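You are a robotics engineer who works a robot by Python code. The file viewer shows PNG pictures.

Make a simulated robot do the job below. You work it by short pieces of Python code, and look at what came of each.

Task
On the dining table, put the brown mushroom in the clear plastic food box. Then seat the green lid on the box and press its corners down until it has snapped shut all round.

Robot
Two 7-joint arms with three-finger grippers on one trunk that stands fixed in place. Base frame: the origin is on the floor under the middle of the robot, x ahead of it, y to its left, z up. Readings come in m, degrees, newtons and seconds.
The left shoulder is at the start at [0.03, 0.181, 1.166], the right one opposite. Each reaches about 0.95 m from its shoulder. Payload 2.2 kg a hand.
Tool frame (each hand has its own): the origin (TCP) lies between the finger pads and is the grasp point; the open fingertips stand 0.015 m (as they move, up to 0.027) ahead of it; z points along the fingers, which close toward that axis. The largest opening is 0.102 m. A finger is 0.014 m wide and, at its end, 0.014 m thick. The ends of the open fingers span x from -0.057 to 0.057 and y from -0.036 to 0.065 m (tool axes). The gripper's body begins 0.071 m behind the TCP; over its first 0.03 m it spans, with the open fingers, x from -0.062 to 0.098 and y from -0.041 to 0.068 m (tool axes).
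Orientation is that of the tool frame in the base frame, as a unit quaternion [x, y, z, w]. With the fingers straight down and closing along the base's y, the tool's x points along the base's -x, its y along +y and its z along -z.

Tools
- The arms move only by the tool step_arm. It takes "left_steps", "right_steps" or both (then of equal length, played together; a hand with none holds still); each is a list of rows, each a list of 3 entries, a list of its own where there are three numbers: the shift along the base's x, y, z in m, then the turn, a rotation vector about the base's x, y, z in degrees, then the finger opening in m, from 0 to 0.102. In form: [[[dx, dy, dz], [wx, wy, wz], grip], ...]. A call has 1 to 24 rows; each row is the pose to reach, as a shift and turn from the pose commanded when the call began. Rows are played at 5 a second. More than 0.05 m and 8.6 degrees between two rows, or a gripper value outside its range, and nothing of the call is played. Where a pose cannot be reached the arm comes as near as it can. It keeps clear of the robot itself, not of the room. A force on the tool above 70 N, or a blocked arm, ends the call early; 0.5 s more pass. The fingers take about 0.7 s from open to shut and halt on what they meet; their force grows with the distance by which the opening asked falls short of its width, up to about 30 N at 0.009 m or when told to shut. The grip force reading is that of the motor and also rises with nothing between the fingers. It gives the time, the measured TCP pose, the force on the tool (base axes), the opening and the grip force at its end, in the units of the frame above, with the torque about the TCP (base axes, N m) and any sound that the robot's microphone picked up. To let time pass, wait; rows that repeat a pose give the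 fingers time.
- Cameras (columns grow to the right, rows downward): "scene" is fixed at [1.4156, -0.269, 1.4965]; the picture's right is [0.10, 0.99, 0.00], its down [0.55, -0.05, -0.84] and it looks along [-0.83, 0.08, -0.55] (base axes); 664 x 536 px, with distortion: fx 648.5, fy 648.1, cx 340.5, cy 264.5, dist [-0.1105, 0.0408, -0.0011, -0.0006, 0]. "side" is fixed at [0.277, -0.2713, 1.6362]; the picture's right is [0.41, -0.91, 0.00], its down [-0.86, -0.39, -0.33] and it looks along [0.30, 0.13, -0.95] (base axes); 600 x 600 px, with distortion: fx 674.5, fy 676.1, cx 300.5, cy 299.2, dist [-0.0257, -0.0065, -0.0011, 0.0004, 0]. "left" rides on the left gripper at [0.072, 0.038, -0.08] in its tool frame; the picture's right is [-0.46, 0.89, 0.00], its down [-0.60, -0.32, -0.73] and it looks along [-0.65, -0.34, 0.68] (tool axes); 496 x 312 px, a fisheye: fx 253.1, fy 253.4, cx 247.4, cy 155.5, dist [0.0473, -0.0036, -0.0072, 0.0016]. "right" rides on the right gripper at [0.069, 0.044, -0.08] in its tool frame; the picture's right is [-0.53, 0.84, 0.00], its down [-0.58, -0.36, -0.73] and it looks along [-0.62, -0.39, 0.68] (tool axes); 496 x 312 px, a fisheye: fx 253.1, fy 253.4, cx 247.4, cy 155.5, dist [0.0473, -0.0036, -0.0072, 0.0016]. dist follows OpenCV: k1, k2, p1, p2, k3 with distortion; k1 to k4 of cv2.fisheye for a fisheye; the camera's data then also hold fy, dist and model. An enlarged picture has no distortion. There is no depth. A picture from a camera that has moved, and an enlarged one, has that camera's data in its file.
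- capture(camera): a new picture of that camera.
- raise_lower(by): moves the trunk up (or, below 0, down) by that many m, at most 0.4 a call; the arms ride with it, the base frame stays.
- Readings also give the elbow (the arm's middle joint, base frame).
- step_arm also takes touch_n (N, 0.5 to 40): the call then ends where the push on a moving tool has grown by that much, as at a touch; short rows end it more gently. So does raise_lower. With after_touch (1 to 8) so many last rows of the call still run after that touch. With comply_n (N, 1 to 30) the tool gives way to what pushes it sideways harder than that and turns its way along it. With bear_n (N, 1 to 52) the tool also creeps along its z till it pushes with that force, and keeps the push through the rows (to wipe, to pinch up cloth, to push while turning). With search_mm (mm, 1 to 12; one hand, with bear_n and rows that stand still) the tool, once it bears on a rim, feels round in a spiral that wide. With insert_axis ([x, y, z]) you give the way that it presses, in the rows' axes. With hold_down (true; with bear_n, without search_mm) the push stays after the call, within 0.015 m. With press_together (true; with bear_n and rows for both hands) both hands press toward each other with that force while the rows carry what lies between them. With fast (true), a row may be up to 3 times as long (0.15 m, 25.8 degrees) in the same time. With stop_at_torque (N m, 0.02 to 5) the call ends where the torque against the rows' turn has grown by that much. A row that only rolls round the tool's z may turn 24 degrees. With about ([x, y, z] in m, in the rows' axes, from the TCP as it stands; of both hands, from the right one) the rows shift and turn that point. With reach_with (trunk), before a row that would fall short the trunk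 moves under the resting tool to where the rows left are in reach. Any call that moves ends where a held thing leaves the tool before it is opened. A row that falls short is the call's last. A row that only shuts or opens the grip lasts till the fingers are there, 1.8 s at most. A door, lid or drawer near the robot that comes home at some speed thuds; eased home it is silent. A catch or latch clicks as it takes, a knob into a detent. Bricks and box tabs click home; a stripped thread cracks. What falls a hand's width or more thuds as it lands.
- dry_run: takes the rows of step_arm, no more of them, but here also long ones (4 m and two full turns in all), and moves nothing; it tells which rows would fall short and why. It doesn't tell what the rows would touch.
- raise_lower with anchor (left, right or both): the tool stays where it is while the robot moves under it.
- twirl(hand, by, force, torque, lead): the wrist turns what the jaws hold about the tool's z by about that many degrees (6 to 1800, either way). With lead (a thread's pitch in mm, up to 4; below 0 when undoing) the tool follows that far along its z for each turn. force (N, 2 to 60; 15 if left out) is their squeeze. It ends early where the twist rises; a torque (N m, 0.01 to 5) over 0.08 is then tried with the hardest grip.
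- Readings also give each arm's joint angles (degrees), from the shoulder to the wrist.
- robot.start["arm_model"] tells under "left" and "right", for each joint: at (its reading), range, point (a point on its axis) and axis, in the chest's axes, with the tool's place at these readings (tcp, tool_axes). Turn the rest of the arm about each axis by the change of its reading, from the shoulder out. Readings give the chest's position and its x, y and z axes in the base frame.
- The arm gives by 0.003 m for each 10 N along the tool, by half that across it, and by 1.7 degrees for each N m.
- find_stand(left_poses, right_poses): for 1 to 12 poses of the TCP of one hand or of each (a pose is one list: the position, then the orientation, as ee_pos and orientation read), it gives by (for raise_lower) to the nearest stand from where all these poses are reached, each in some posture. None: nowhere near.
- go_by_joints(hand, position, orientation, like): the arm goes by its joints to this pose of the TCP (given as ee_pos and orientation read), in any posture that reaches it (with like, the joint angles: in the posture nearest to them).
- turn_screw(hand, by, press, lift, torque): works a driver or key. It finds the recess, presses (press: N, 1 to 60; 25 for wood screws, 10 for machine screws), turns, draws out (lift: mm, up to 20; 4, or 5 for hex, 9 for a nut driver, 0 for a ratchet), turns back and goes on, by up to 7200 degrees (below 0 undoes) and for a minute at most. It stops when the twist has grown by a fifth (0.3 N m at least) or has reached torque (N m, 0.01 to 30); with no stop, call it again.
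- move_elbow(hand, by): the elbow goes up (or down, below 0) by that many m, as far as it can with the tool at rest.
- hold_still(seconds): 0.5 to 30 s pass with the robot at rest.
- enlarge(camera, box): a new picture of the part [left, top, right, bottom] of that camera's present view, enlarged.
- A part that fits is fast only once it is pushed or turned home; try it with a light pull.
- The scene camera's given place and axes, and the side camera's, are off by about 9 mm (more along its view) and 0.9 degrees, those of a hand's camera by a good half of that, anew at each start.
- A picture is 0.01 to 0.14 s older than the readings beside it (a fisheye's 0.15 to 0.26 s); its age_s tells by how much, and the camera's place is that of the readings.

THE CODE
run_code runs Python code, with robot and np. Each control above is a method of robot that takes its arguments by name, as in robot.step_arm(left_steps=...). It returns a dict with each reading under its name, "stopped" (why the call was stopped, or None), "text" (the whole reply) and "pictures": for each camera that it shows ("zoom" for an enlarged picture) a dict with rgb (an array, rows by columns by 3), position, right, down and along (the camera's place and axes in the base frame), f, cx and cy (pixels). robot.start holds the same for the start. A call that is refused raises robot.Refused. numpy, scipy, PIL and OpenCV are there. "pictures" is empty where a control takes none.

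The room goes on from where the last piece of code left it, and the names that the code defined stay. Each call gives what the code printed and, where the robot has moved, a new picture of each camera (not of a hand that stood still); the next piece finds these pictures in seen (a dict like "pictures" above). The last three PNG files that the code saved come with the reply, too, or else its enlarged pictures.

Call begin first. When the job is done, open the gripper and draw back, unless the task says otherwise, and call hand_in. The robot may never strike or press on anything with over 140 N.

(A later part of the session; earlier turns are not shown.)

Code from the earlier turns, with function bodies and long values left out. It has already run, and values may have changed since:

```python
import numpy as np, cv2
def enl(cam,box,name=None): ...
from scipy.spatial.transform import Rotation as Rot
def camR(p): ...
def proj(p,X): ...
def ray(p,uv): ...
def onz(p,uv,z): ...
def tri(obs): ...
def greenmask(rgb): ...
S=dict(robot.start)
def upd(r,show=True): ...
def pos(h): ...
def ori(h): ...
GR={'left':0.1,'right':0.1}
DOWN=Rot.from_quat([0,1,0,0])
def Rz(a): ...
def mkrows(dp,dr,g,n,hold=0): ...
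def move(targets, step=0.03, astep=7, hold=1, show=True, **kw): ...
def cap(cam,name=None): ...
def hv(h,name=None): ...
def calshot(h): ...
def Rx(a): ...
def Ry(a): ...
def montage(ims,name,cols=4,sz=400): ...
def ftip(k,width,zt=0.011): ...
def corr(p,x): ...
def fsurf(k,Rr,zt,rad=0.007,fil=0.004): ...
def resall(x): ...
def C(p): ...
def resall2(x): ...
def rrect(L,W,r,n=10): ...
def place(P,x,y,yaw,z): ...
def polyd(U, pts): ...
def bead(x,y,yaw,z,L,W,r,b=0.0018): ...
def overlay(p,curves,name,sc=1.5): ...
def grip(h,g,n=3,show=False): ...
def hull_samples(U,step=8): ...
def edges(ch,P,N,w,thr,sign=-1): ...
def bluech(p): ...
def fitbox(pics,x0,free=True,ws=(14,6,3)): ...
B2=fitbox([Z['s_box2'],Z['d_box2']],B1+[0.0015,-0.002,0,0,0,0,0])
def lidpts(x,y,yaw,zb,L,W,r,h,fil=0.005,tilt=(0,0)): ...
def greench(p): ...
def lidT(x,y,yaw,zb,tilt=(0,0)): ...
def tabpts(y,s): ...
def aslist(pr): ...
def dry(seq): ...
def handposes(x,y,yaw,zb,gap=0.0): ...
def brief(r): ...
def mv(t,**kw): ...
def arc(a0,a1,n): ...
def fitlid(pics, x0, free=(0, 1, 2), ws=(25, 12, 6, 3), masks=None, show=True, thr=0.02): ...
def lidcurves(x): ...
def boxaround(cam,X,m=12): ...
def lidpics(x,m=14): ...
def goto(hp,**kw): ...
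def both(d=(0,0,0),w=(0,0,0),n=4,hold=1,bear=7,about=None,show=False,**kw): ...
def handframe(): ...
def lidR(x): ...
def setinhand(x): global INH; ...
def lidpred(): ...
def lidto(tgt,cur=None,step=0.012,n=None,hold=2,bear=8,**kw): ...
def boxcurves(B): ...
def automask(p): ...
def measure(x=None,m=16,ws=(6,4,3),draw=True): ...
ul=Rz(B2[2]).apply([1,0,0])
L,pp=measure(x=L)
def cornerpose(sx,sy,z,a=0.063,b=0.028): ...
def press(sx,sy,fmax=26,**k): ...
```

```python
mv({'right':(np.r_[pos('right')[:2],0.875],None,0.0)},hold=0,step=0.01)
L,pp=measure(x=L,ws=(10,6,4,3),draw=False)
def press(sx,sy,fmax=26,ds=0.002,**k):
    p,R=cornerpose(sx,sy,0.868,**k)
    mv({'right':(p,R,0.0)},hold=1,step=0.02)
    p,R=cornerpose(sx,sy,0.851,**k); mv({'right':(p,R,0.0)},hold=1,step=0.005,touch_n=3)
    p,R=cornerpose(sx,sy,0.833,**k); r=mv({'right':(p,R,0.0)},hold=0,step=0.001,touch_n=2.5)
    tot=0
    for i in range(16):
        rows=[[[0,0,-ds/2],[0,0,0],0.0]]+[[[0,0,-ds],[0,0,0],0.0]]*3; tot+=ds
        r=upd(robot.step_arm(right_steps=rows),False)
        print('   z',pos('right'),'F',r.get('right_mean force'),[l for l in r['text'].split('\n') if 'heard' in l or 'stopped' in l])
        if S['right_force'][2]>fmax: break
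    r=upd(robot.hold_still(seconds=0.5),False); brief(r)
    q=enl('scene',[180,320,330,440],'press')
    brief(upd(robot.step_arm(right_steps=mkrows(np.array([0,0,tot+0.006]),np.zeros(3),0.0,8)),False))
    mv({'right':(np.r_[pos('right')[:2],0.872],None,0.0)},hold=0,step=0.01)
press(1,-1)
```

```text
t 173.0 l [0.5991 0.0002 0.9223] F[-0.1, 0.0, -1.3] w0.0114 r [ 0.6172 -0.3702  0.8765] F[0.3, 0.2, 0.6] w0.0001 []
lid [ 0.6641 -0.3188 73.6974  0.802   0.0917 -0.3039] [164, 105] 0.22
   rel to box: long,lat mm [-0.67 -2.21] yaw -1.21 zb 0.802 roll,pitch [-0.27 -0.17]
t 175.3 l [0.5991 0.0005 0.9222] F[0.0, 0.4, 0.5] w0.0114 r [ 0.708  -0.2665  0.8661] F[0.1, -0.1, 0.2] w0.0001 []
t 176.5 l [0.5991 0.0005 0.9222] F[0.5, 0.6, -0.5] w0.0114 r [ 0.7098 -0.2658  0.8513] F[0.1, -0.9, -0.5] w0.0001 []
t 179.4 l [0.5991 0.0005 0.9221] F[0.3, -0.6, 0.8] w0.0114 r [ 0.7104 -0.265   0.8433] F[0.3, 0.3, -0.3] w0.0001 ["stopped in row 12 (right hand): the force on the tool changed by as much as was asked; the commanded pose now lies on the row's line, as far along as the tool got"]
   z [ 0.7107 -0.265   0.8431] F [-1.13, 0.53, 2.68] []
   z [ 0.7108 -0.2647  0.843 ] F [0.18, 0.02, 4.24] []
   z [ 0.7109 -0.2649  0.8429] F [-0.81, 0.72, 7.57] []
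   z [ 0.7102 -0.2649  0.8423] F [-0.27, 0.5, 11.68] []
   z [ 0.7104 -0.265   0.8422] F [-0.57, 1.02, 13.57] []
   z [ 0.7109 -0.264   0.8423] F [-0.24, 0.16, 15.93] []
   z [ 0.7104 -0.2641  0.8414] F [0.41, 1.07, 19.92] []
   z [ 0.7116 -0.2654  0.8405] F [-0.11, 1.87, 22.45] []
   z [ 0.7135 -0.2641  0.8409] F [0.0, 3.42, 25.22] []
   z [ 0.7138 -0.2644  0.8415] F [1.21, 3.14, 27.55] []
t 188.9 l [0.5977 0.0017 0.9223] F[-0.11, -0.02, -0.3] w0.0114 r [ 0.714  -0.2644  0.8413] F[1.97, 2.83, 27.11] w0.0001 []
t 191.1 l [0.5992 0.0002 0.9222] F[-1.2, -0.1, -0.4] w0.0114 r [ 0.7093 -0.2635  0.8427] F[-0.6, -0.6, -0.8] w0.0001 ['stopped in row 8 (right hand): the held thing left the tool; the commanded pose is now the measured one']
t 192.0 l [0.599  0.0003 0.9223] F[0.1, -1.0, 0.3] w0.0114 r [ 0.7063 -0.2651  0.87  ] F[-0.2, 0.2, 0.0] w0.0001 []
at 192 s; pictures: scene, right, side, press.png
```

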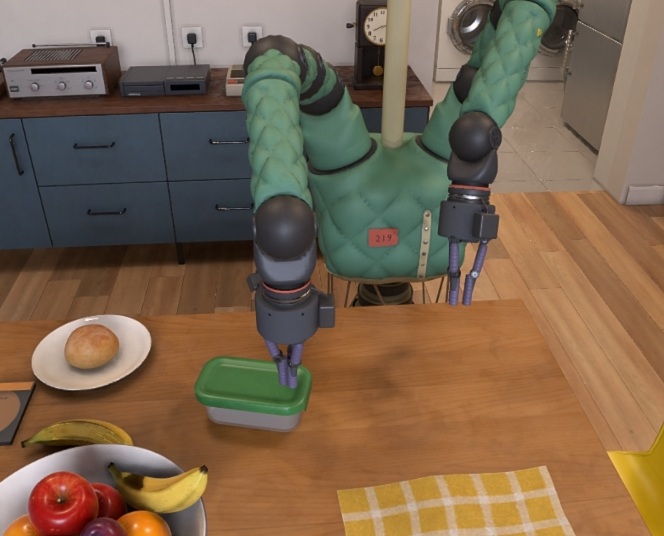

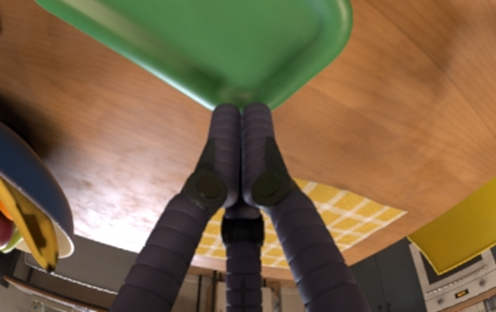

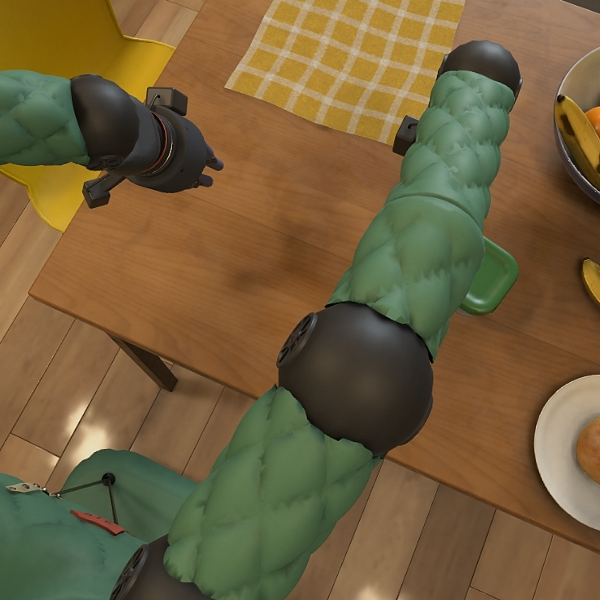

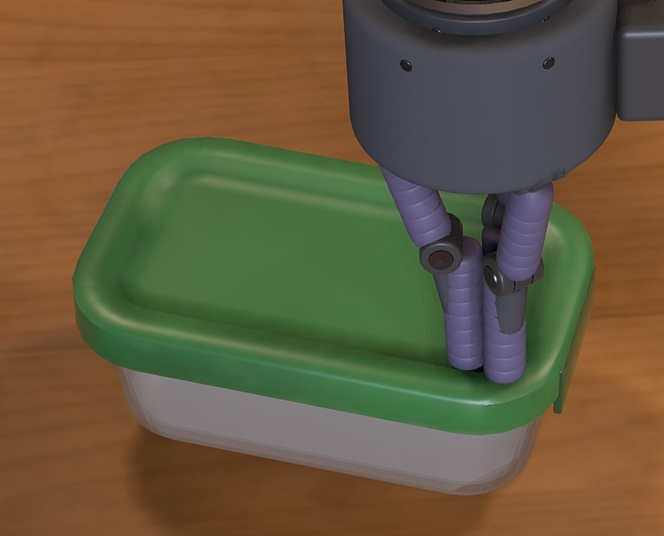

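```python
mv({'right':([0.63,-0.43,0.89],Rz(45)*DOWN,0.0)},hold=1,step=0.02)
L,pp=measure(x=L,m=30,ws=(14,8,4,3))
```

```text
t 194.7 l [0.5992 0.     0.922 ] F[0.1, 0.3, 0.0] w0.0114 r [ 0.6309 -0.4308  0.894 ] F[0.1, -0.4, -0.4] w0.0001 []
lid [ 0.6669 -0.3199 75.8463  0.8021  0.097  -0.3514] [139, 136] 0.21
   rel to box: long,lat mm [-1.02 -5.26] yaw 0.94 zb 0.8021 roll,pitch [-0.31 -0.19]
at 195 s; pictures: scene, right, side, o1.png, o2.png
```

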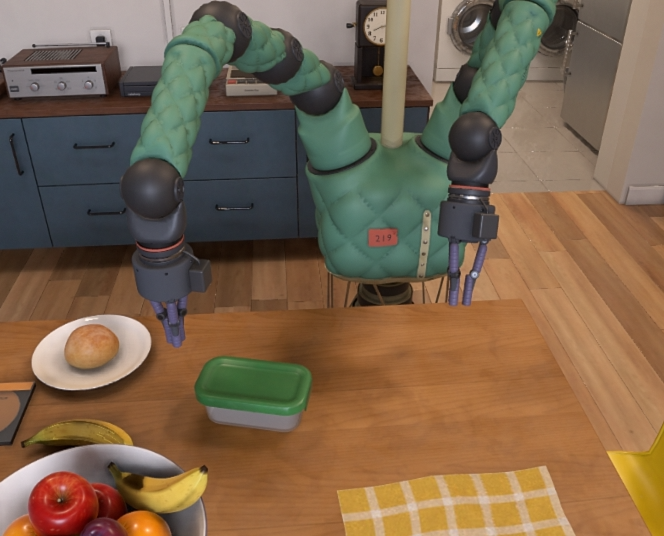

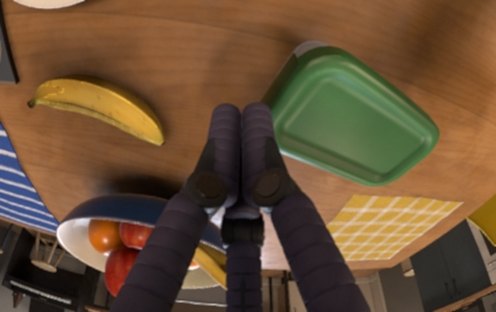

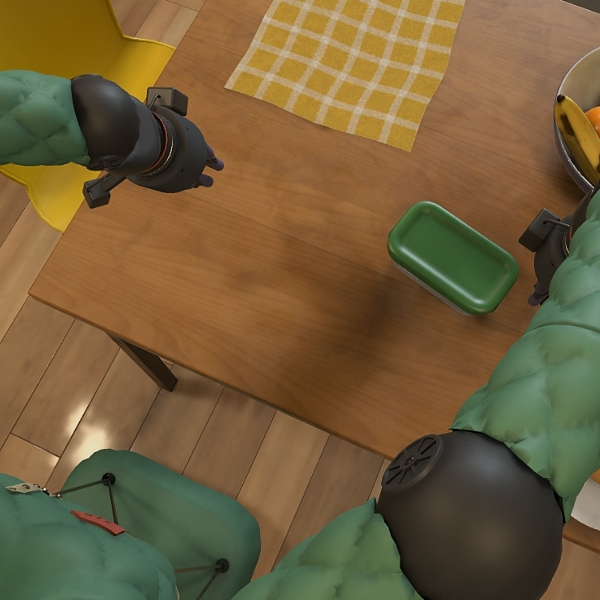

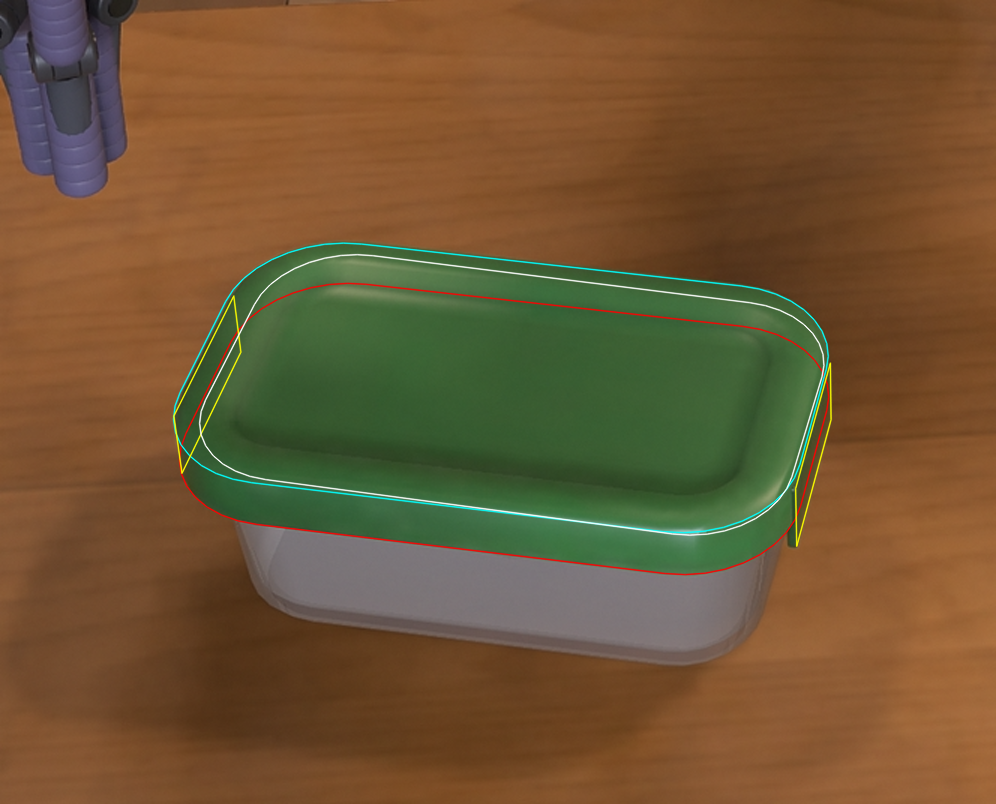

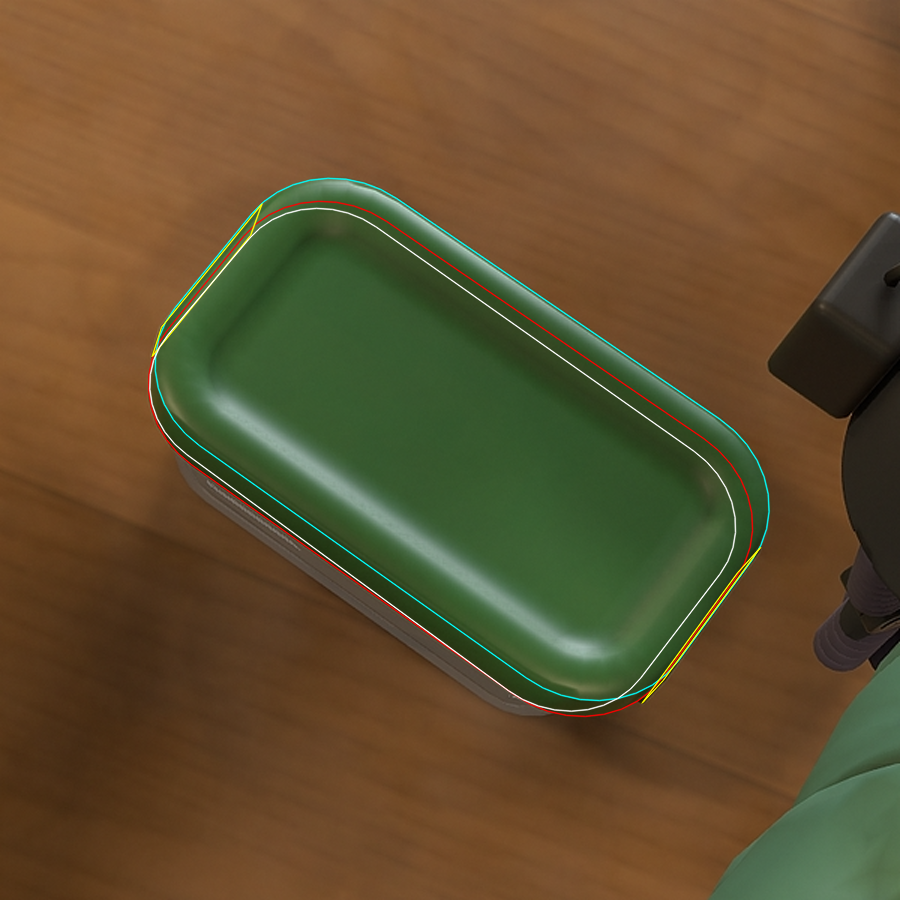

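```python
def leftcorner(sx,sy,dz,a=0.067,b=0.032,tilt=35,az=145):
    ax=np.array([-np.sin(np.radians(az)),np.cos(np.radians(az)),0])
    R=Rot.from_rotvec(ax*tilt,degrees=True)*Rz(az-90)*DOWN
    c=np.array([L[0],L[1],0.8185+dz])+Rz(L[2]).apply([sx*a,sy*b,0])
    low=R.apply([0,0.008+0.003,0.024-0.004])+[0,0,-0.004]
    return c-low,R
def rightcorner(sx,sy,dz): return cornerpose(sx,sy,0.8425+dz,a=0.062,b=0.027)
def diag(sy,dz): return {'left':leftcorner(1,sy,dz),'right':rightcorner(-1,-sy,dz)}
GR['left']=GR['right']=0.0
print(diag(1,0)['left'][1].apply([0,0,-1]))
dry([diag(1,0.04),diag(1,-0.02),diag(1,0.04),diag(-1,0.04),diag(-1,-0.02)])
goto(diag(1,0.045),hold=1,step=0.02)
goto(diag(1,0.007),hold=2,step=0.006,touch_n=3)
p=enl('scene',[160,290,350,440],'s1')
```

```text
[-0.4698  0.329   0.8192]
every row is in reach
t 198.0 l [ 0.6507 -0.2435  0.8911] F[-0.9, -0.1, 0.1] w0.0 r [ 0.6783 -0.3864  0.8864] F[-0.2, 0.3, 0.5] w0.0001 []
t 200.2 l [ 0.6482 -0.2483  0.8515] F[-0.26, -0.05, -0.33] w0.0 r [ 0.6793 -0.3854  0.8486] F[0.31, 0.23, 0.03] w0.0001 []
at 200 s; pictures: scene, right, left, side, s1.png
```

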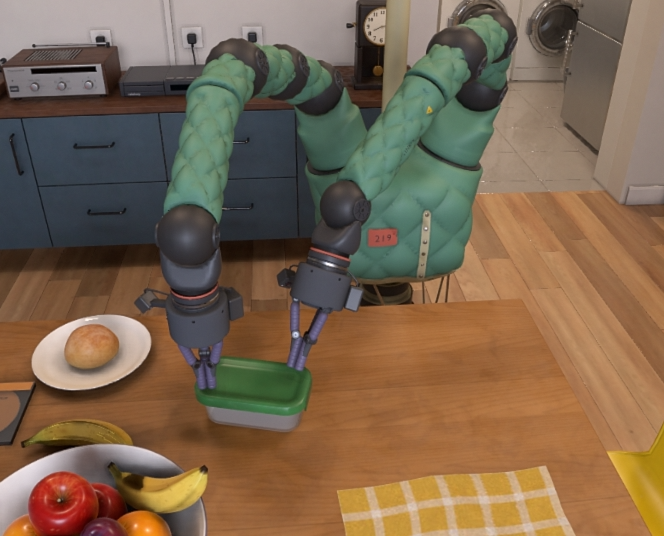

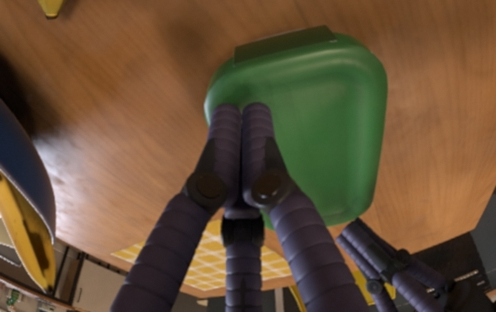

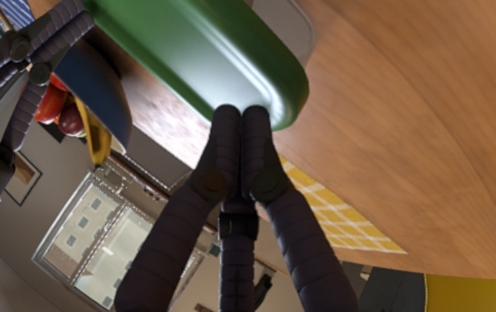

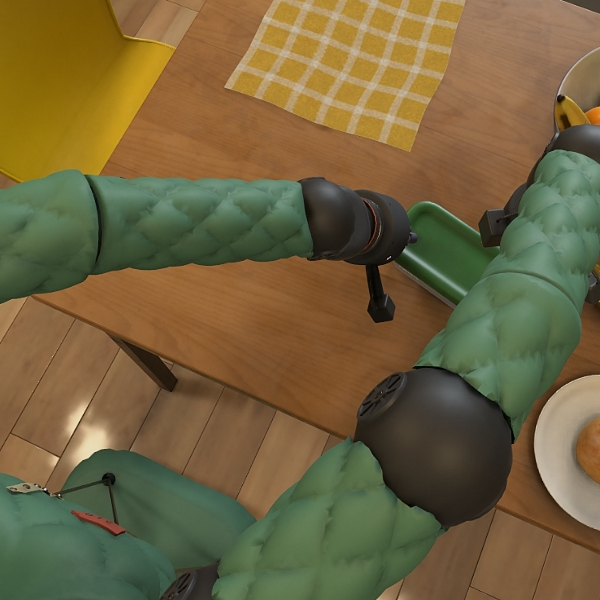

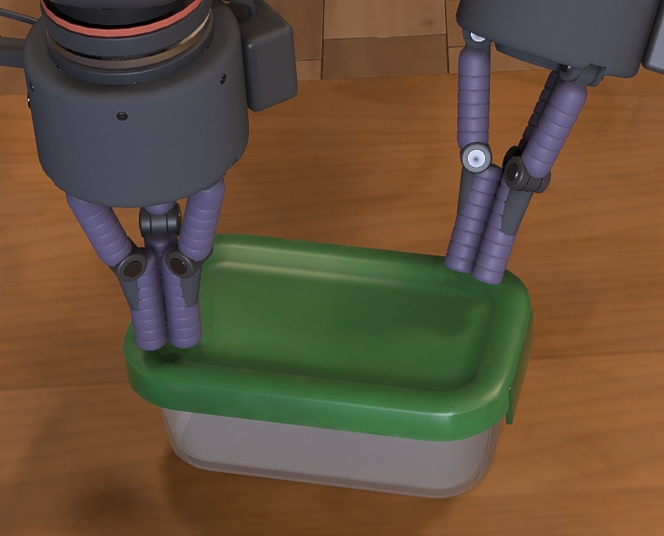

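```python
def press2(levels=(2,2,2,2,5,9,14,19,24,29,33,33)):
    tot={'left':np.zeros(3),'right':np.zeros(3)}; F={h:np.zeros(3) for h in tot}
    for lv in levels:
        a={}
        for h in tot:
            dz=-np.clip((lv-F[h][2])/1.9*0.001,-0.002,0.0035)
            if F[h][2]<0.8 and lv<=2: dz=-0.0025
            lat=np.clip(F[h][:2]*0.00018,-0.0008,0.0008)*(np.linalg.norm(F[h][:2])>1)
            d=np.r_[lat,dz]; tot[h]+=d; a[h+'_steps']=mkrows(d,np.zeros(3),0.0,2,3)
        r=upd(robot.step_arm(**a),False)
        F={h:np.array(r.get(h+'_mean force',S[h+'_force'])) for h in tot}
        print('  ',pos('left'),F['left'],pos('right'),F['right'],[l for l in r['text'].split('\n') if 'heard' in l or 'stopped' in l])
    q=enl('scene',[170,310,340,440],'press')
    brief(upd(robot.hold_still(seconds=0.5),False))
    a={h+'_steps':mkrows(np.array([0,0,-tot[h][2]]),np.zeros(3),0.0,10) for h in tot}
    brief(upd(robot.step_arm(**a),False))
    for i in range(3):
        r=mv({h:(np.r_[pos(h)[:2],0.885],None,0.0) for h in tot},step=0.01,hold=0)
        if not r['stopped']: break
press2()
```

```text
[ 0.6501 -0.2467  0.8499] [-0.17 -0.29 -0.17] [ 0.678  -0.3861  0.8472] [ 0.29  0.3  -0.12] []
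   [ 0.6518 -0.2474  0.8474] [-0.3   0.4   0.28] [ 0.6787 -0.3863  0.8453] [-0.18  0.   -0.45] []
   [ 0.651  -0.2485  0.8457] [-1.02  0.28  3.68] [ 0.6776 -0.3866  0.8437] [0.02 0.6  0.69] []
   [ 0.6503 -0.247   0.8452] [ 1.1  -0.43  2.02] [ 0.678  -0.3873  0.843 ] [-1.7  -0.47  5.07] []
   [ 0.6503 -0.247   0.845 ] [ 0.14 -0.55  3.6 ] [ 0.6781 -0.3873  0.843 ] [-1.59  0.48  4.91] []
   [ 0.6504 -0.2469  0.8448] [-2.23 -0.34  8.23] [ 0.678  -0.3873  0.843 ] [ 0.1  -0.28  6.17] []
   [ 0.6517 -0.2467  0.8458] [-1.4   0.17 12.48] [ 0.678  -0.3872  0.8428] [-1.07 -0.93 11.37] []
   [ 0.6516 -0.2468  0.8458] [-0.23  1.35 16.03] [ 0.6782 -0.3873  0.8426] [-3.02  0.61 17.46] []
   [ 0.6517 -0.2469  0.8456] [-1.98  1.73 21.68] [ 0.6783 -0.3874  0.8425] [-1.63  1.79 22.12] []
   [ 0.6518 -0.2469  0.8455] [-1.26  2.22 24.5 ] [ 0.6785 -0.3874  0.8425] [-3.01  0.56 26.56] []
   [ 0.6519 -0.2469  0.8454] [-2.65  1.02 29.37] [ 0.6799 -0.3873  0.8409] [-3.88  0.76 30.69] []
   [ 0.6521 -0.2469  0.8454] [-3.06 -0.58 30.87] [ 0.6799 -0.3874  0.8409] [-2.43  3.4  33.43] []
t 213.8 l [ 0.6522 -0.247   0.8454] F[-2.76, -0.59, 30.68] w0.0 r [ 0.68   -0.3875  0.8409] F[-2.23, 2.9, 33.59] w0.0001 []
t 216.3 l [ 0.6476 -0.2455  0.8459] F[0.2, 0.0, 0.8] w0.0 r [ 0.6757 -0.3852  0.8444] F[0.0, 0.9, -0.2] w0.0001 ['stopped in row 10 (right hand): the held thing left the tool; the commanded pose is now the measured one']
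t 217.8 l [ 0.648  -0.2451  0.885 ] F[-0.3, -0.3, 0.3] w0.0 r [ 0.6745 -0.3863  0.8858] F[-0.8, 0.8, -0.9] w0.0001 []
at 218 s; pictures: scene, right, left, side, press.png
```

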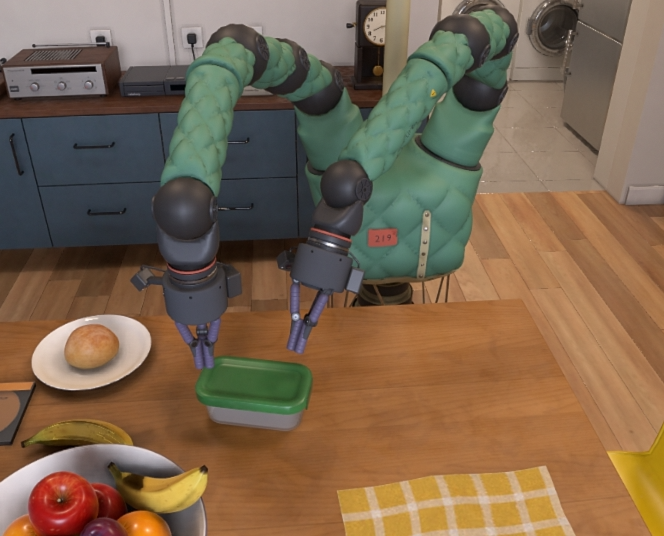

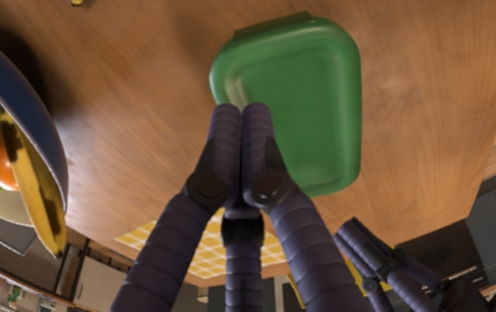

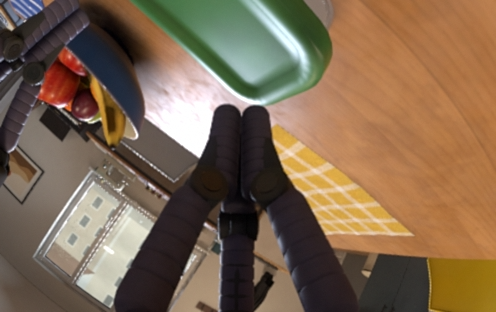

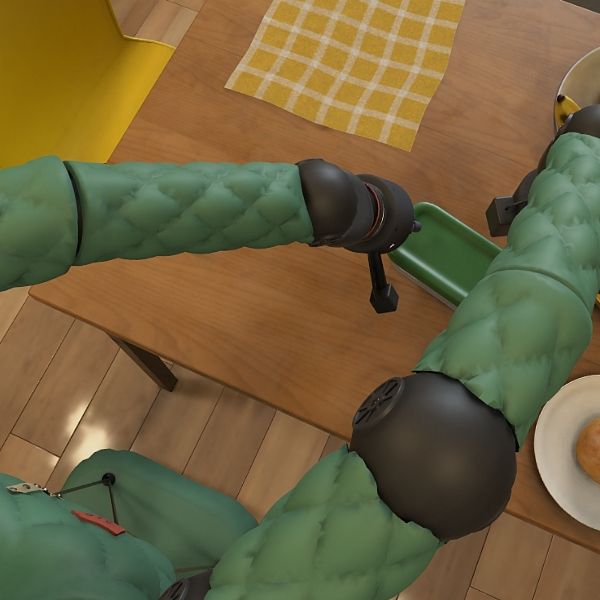

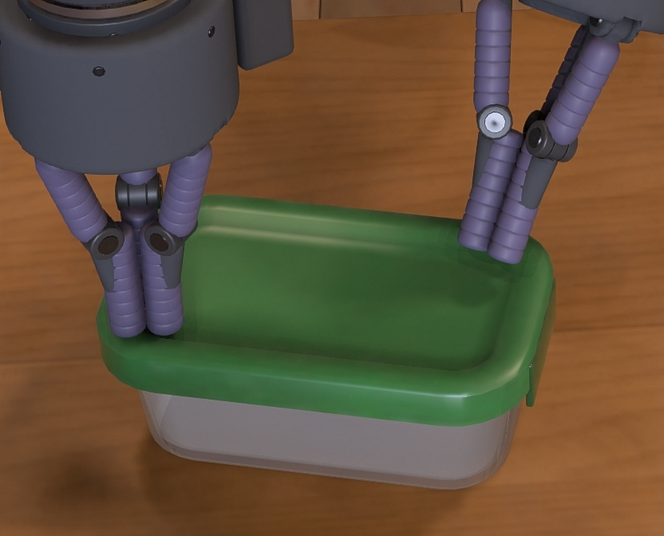

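```python
goto(diag(-1,0.04),hold=1,step=0.015)
goto(diag(-1,0.005),hold=2,step=0.006,touch_n=3)
press2()
```

```text
t 220.9 l [ 0.7111 -0.2629  0.8854] F[-0.3, 0.7, -0.7] w0.0 r [ 0.626  -0.3737  0.8817] F[-0.5, -0.7, -0.9] w0.0001 []
t 222.9 l [ 0.714  -0.2604  0.8521] F[0.0, -0.07, 0.09] w0.0 r [ 0.6259 -0.3734  0.8466] F[0.07, -0.23, 0.11] w0.0001 []
   [ 0.7146 -0.2612  0.8493] [-0.11  0.06 -0.21] [ 0.6251 -0.3732  0.8445] [-0.04  0.35 -0.13] []
   [ 0.7153 -0.2607  0.8453] [-0.23  0.22  0.77] [ 0.6261 -0.3721  0.8422] [ 0.03 -0.23 -0.11] []
   [ 0.715  -0.2605  0.845 ] [ 1.03 -0.95  3.9 ] [ 0.6264 -0.3724  0.8419] [-0.45  0.55  4.57] []
   [ 0.715  -0.2606  0.845 ] [-0.07  0.78  4.84] [ 0.6266 -0.3726  0.842 ] [-0.77  1.15  2.36] []
   [ 0.7149 -0.2607  0.8451] [0.68 1.33 3.27] [ 0.6259 -0.3721  0.8427] [-1.73  0.83  5.9 ] []
   [ 0.7149 -0.2606  0.8448] [-0.57 -0.34  7.74] [ 0.626  -0.3722  0.8427] [-1.19  0.99  7.37] []
   [ 0.7145 -0.2607  0.846 ] [-0.96  1.16 11.61] [ 0.6262 -0.3722  0.8425] [-3.87 -1.08 13.07] []
   [ 0.7147 -0.2608  0.8459] [-3.29  1.02 15.69] [ 0.6262 -0.3723  0.8424] [-0.41  1.54 18.08] []
   [ 0.7147 -0.2608  0.8459] [-1.96 -0.5  18.85] [ 0.6263 -0.3724  0.8424] [-0.88  2.98 22.59] []
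   [ 0.7149 -0.2608  0.8457] [-3.34 -0.34 22.79] [ 0.6262 -0.3724  0.8421] [-2.27  1.43 26.97] []
   [ 0.715  -0.2608  0.8456] [-3.64  0.06 26.42] [ 0.6263 -0.3723  0.8421] [-2.29 -0.07 31.52] []
   [ 0.715  -0.2608  0.8456] [-1.43  1.12 29.59] [ 0.6263 -0.3722  0.8421] [-0.48 -1.02 31.51] []
t 236.6 l [ 0.7147 -0.2602  0.8454] F[-1.24, 1.11, 29.62] w0.0 r [ 0.6263 -0.3722  0.8421] F[-0.16, -0.95, 30.85] w0.0001 []
t 239.1 l [ 0.7105 -0.2606  0.8473] F[0.2, -0.7, -0.3] w0.0 r [ 0.6236 -0.3712  0.845 ] F[-0.3, 0.4, -0.1] w0.0001 ['stopped in row 10 (right hand): the held thing left the tool; the commanded pose is now the measured one']
t 240.6 l [ 0.7107 -0.2593  0.8854] F[0.1, -0.3, 0.0] w0.0 r [ 0.626  -0.3706  0.8848] F[0.5, 0.4, 0.1] w0.0001 []
at 241 s; pictures: scene, right, left, side, press.png
```

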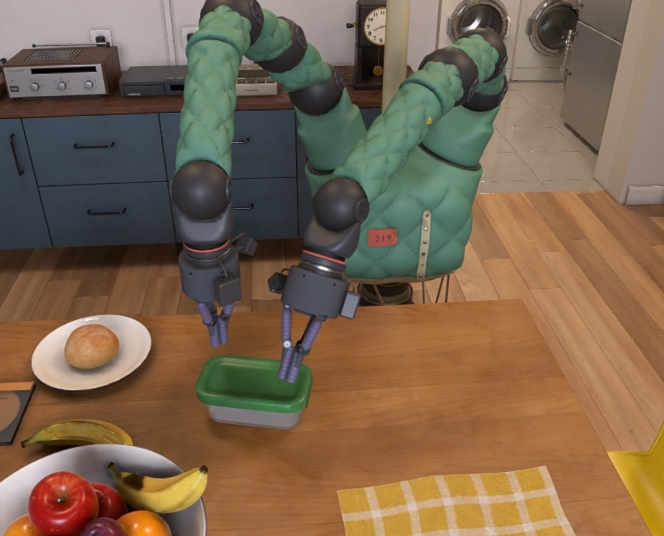

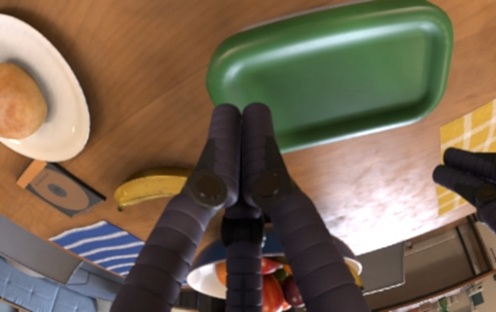

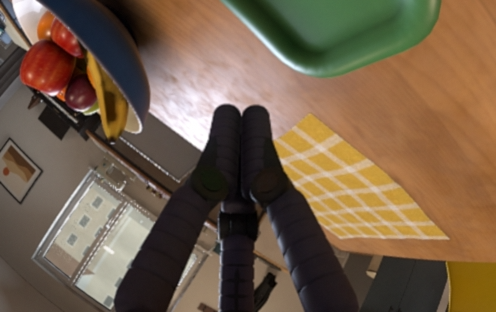

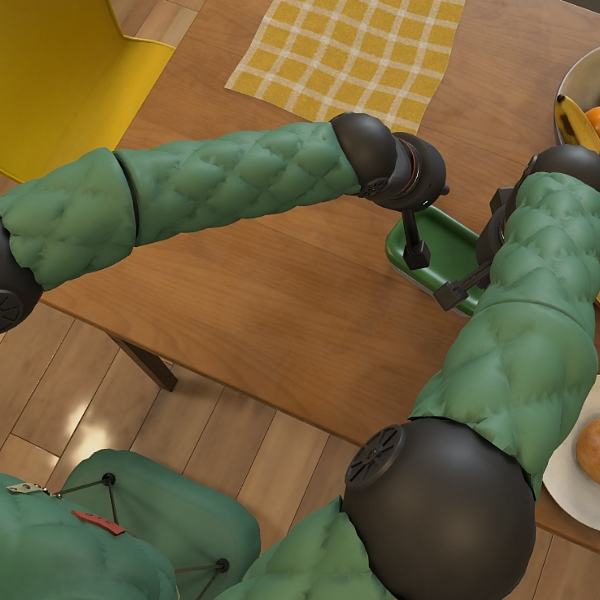

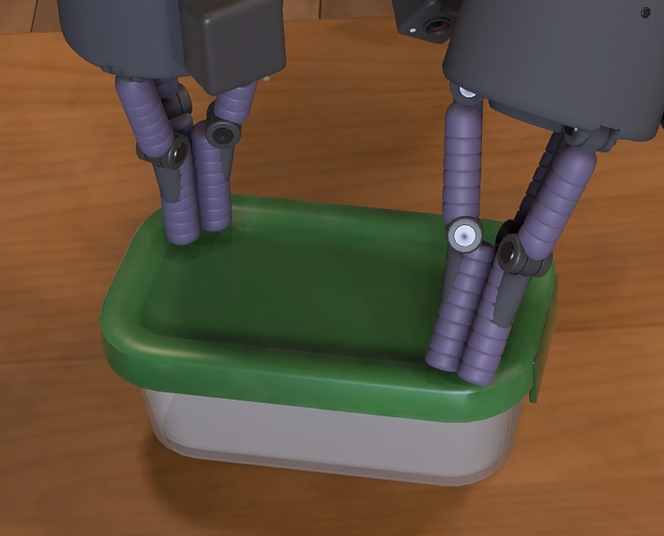

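```python
GR['left']=0.014; GR['right']=0.022
goto(handposes(L[0],L[1],L[2],0.87,0.014),hold=2,step=0.015)
L,pp=measure(x=L,m=30,ws=(14,8,4,3),draw=False)
goto(handposes(L[0],L[1],L[2],0.805,0.010),hold=2,step=0.006,touch_n=3)
goto(handposes(L[0],L[1],L[2],0.804,0.003),hold=2,step=0.002,touch_n=3)
goto(handposes(L[0],L[1],L[2],0.804,0.0012),hold=2,step=0.001,touch_n=3)
both(n=6,hold=0,bear=8)
pA=enl('scene',[185,335,325,445],'pA')
both(d=(0,0,0.008),n=8,hold=3,bear=8)
pB=enl('scene',[185,335,325,445],'pB')
L_,pp=measure(x=np.r_[L[:3],L[3]+0.007,0,0],ws=(10,6,4,3),draw=False)
```

```text
t 243.3 l [ 0.6859 -0.2086  0.8892] F[-0.04, 0.44, -0.06] w0.0119 r [ 0.6361 -0.4321  0.8889] F[-0.2, -0.04, 0.0] w0.02 []
lid [ 0.6634 -0.319  77.0723  0.8021  0.0496 -0.4022] [139, 134] 0.24
   rel to box: long,lat mm [-0.99 -1.61] yaw 2.17 zb 0.8021 roll,pitch [-0.38 -0.15]
t 246.5 l [ 0.6829 -0.2125  0.8301] F[0.4, -0.11, 0.11] w0.0119 r [ 0.6393 -0.4265  0.8254] F[0.09, 0.02, -0.34] w0.02 []
t 248.1 l [ 0.6774 -0.217   0.8243] F[-0.05, 0.06, -0.39] w0.0119 r [ 0.6399 -0.4201  0.8246] F[0.13, 0.38, 0.04] w0.02 []
t 249.5 l [ 0.6798 -0.2208  0.8262] F[0.02, 0.37, -0.7] w0.0119 r [ 0.641  -0.4176  0.825 ] F[-0.42, 0.35, -0.39] w0.02 []
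t 251.0 l [ 0.6809 -0.2207  0.8263] F[1.39, 6.89, -0.09] w0.0115 r [ 0.6411 -0.4171  0.8268] F[-1.01, -6.62, -0.33] w0.02 []
   span 0.2004 0.0 0.0
t 253.4 l [ 0.6798 -0.22    0.8332] F[1.79, 7.65, -0.65] w0.0115 r [ 0.6417 -0.4179  0.834 ] F[-1.55, -7.89, -0.6] w0.02 []
   span 0.2015 0.1 0.0
lid [ 0.6641 -0.3197 77.215   0.8102 -0.2018 -0.4454] [159, 132] 0.24
   rel to box: long,lat mm [-1.56 -2.46] yaw 2.31 zb 0.8102 roll,pitch [-0.48  0.08]
at 253 s; pictures: scene, right, left, side, pA.png, pB.png
```

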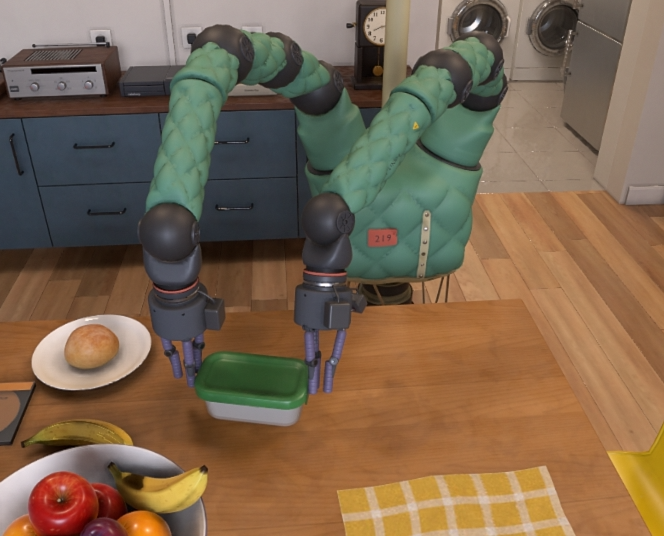

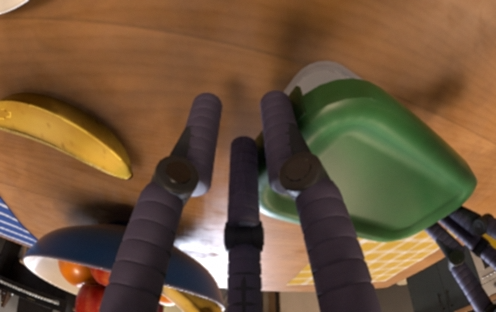

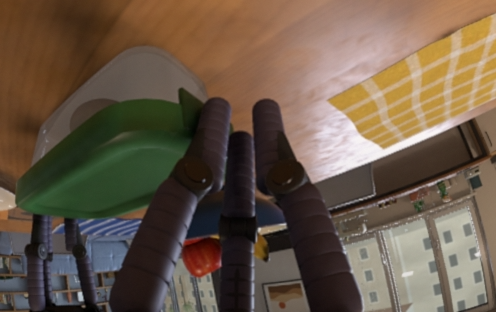

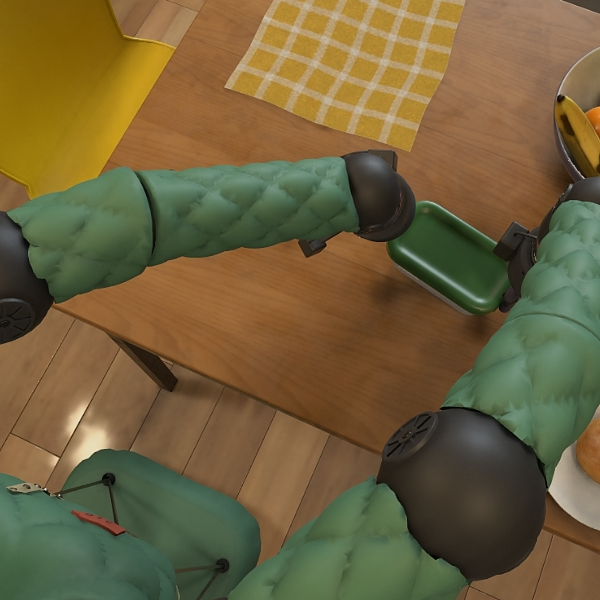

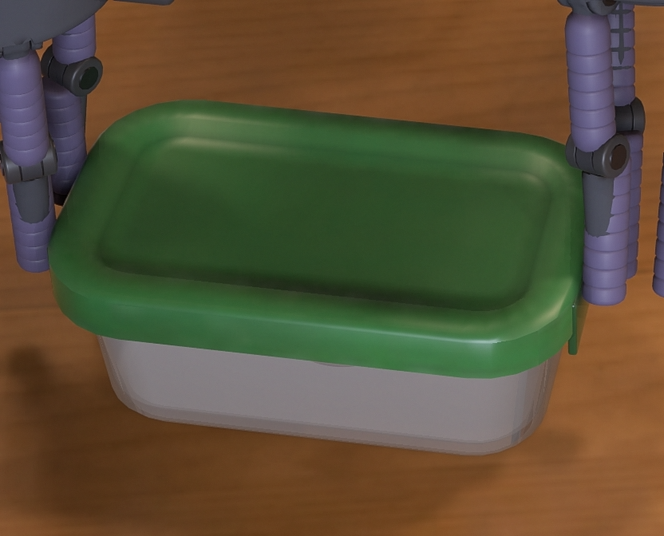

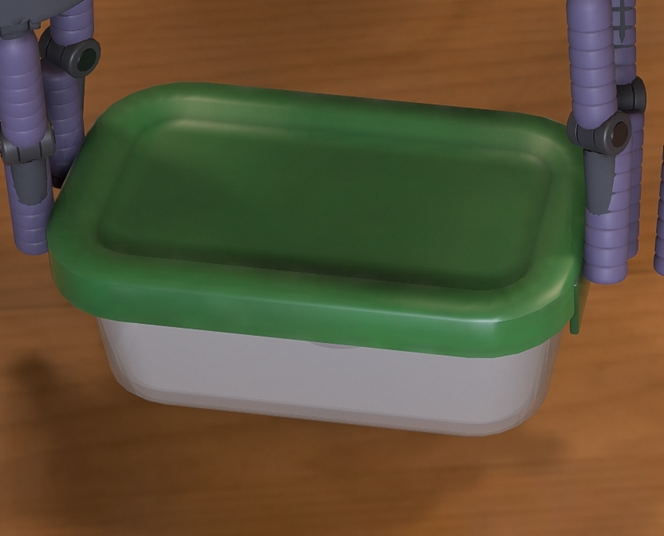

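```python
cur=L_.copy(); tg=np.array([0.6600,-0.3172,75.2,0.8065,cur[4],cur[5]])
setinhand(cur); lidto(tg,cur=cur,n=6,bear=8)
for i in range(5):
    r=both(d=(0,0,-0.0018),n=3,hold=3,bear=8)
    if r['left_mean force'][2]+r['right_mean force'][2]>1.0: break
ul=Rz(75.2).apply([1,0,0])
mv({'left':(pos('left')+0.005*ul+[0,0,0.001],None,None),'right':(pos('right')-0.005*ul+[0,0,0.001],None,None)},step=0.001,hold=0)
mv({'left':(pos('left')+0.012*ul,None,None),'right':(pos('right')-0.012*ul,None,None)},step=0.004,hold=0)
mv({'left':(pos('left')+0.03*ul+[0,0,0.06],None,None),'right':(pos('right')-0.01*ul+[0,0,0.06],None,None)},step=0.015,hold=1)
L,pp=measure(x=np.r_[tg[:3],0.802,0,0],m=25,ws=(10,6,4,3))
```

```text
in hand [-0.0001 -0.0034 -0.0234] [-0.3516 -0.1193 -1.8888]
t 255.3 l [ 0.6791 -0.2197  0.8293] F[1.97, 8.31, -0.6] w0.0112 r [ 0.6353 -0.4148  0.8288] F[-1.95, -8.25, -0.76] w0.0197 []
   span 0.2 0.0 0.0
   pred [ 0.6605 -0.318  75.4576  0.8057  0.1578 -0.469 ]
t 256.6 l [ 0.6795 -0.2198  0.8278] F[1.99, 7.24, -0.67] w0.0112 r [ 0.6338 -0.4149  0.8272] F[-1.58, -7.34, -0.7] w0.0197 []
   span 0.2004 0.1 0.0
t 258.0 l [ 0.6804 -0.2196  0.8264] F[1.67, 7.54, -0.24] w0.0112 r [ 0.6338 -0.415   0.8263] F[-2.03, -7.58, -0.38] w0.0197 []
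   span 0.2009 0.1 0.1
t 259.4 l [ 0.6792 -0.2189  0.8254] F[1.01, 8.03, 0.32] w0.0112 r [ 0.635  -0.415   0.8237] F[-2.06, -7.78, -0.2] w0.0197 []
   span 0.201 0.1 0.1
t 260.9 l [ 0.6793 -0.2189  0.8253] F[0.97, 7.46, 2.25] w0.0112 r [ 0.6351 -0.415   0.8236] F[-2.92, -6.79, 3.49] w0.0197 []
   span 0.201 0.0 0.1
t 262.5 l [ 0.6782 -0.2165  0.8234] F[0.2, 0.2, -0.3] w0.0119 r [ 0.6319 -0.4157  0.8229] F[0.1, 0.1, 0.0] w0.0201 []
t 263.7 l [ 0.6815 -0.2067  0.8234] F[-0.6, -0.5, 0.2] w0.0119 r [ 0.6282 -0.4278  0.823 ] F[0.5, -0.3, -0.2] w0.0201 []
t 265.2 l [ 0.6893 -0.1777  0.8822] F[-0.4, -0.4, 0.2] w0.0119 r [ 0.6268 -0.4372  0.8814] F[0.3, 0.3, 0.3] w0.0201 []
lid [ 0.6601 -0.3169 75.1316  0.802   0.0502 -0.3596] [148, 142] 0.04
   rel to box: long,lat mm [0.13 2.12] yaw 0.23 zb 0.802 roll,pitch [-0.33 -0.14]
at 265 s; pictures: scene, right, left, side, o1.png, o2.png
```

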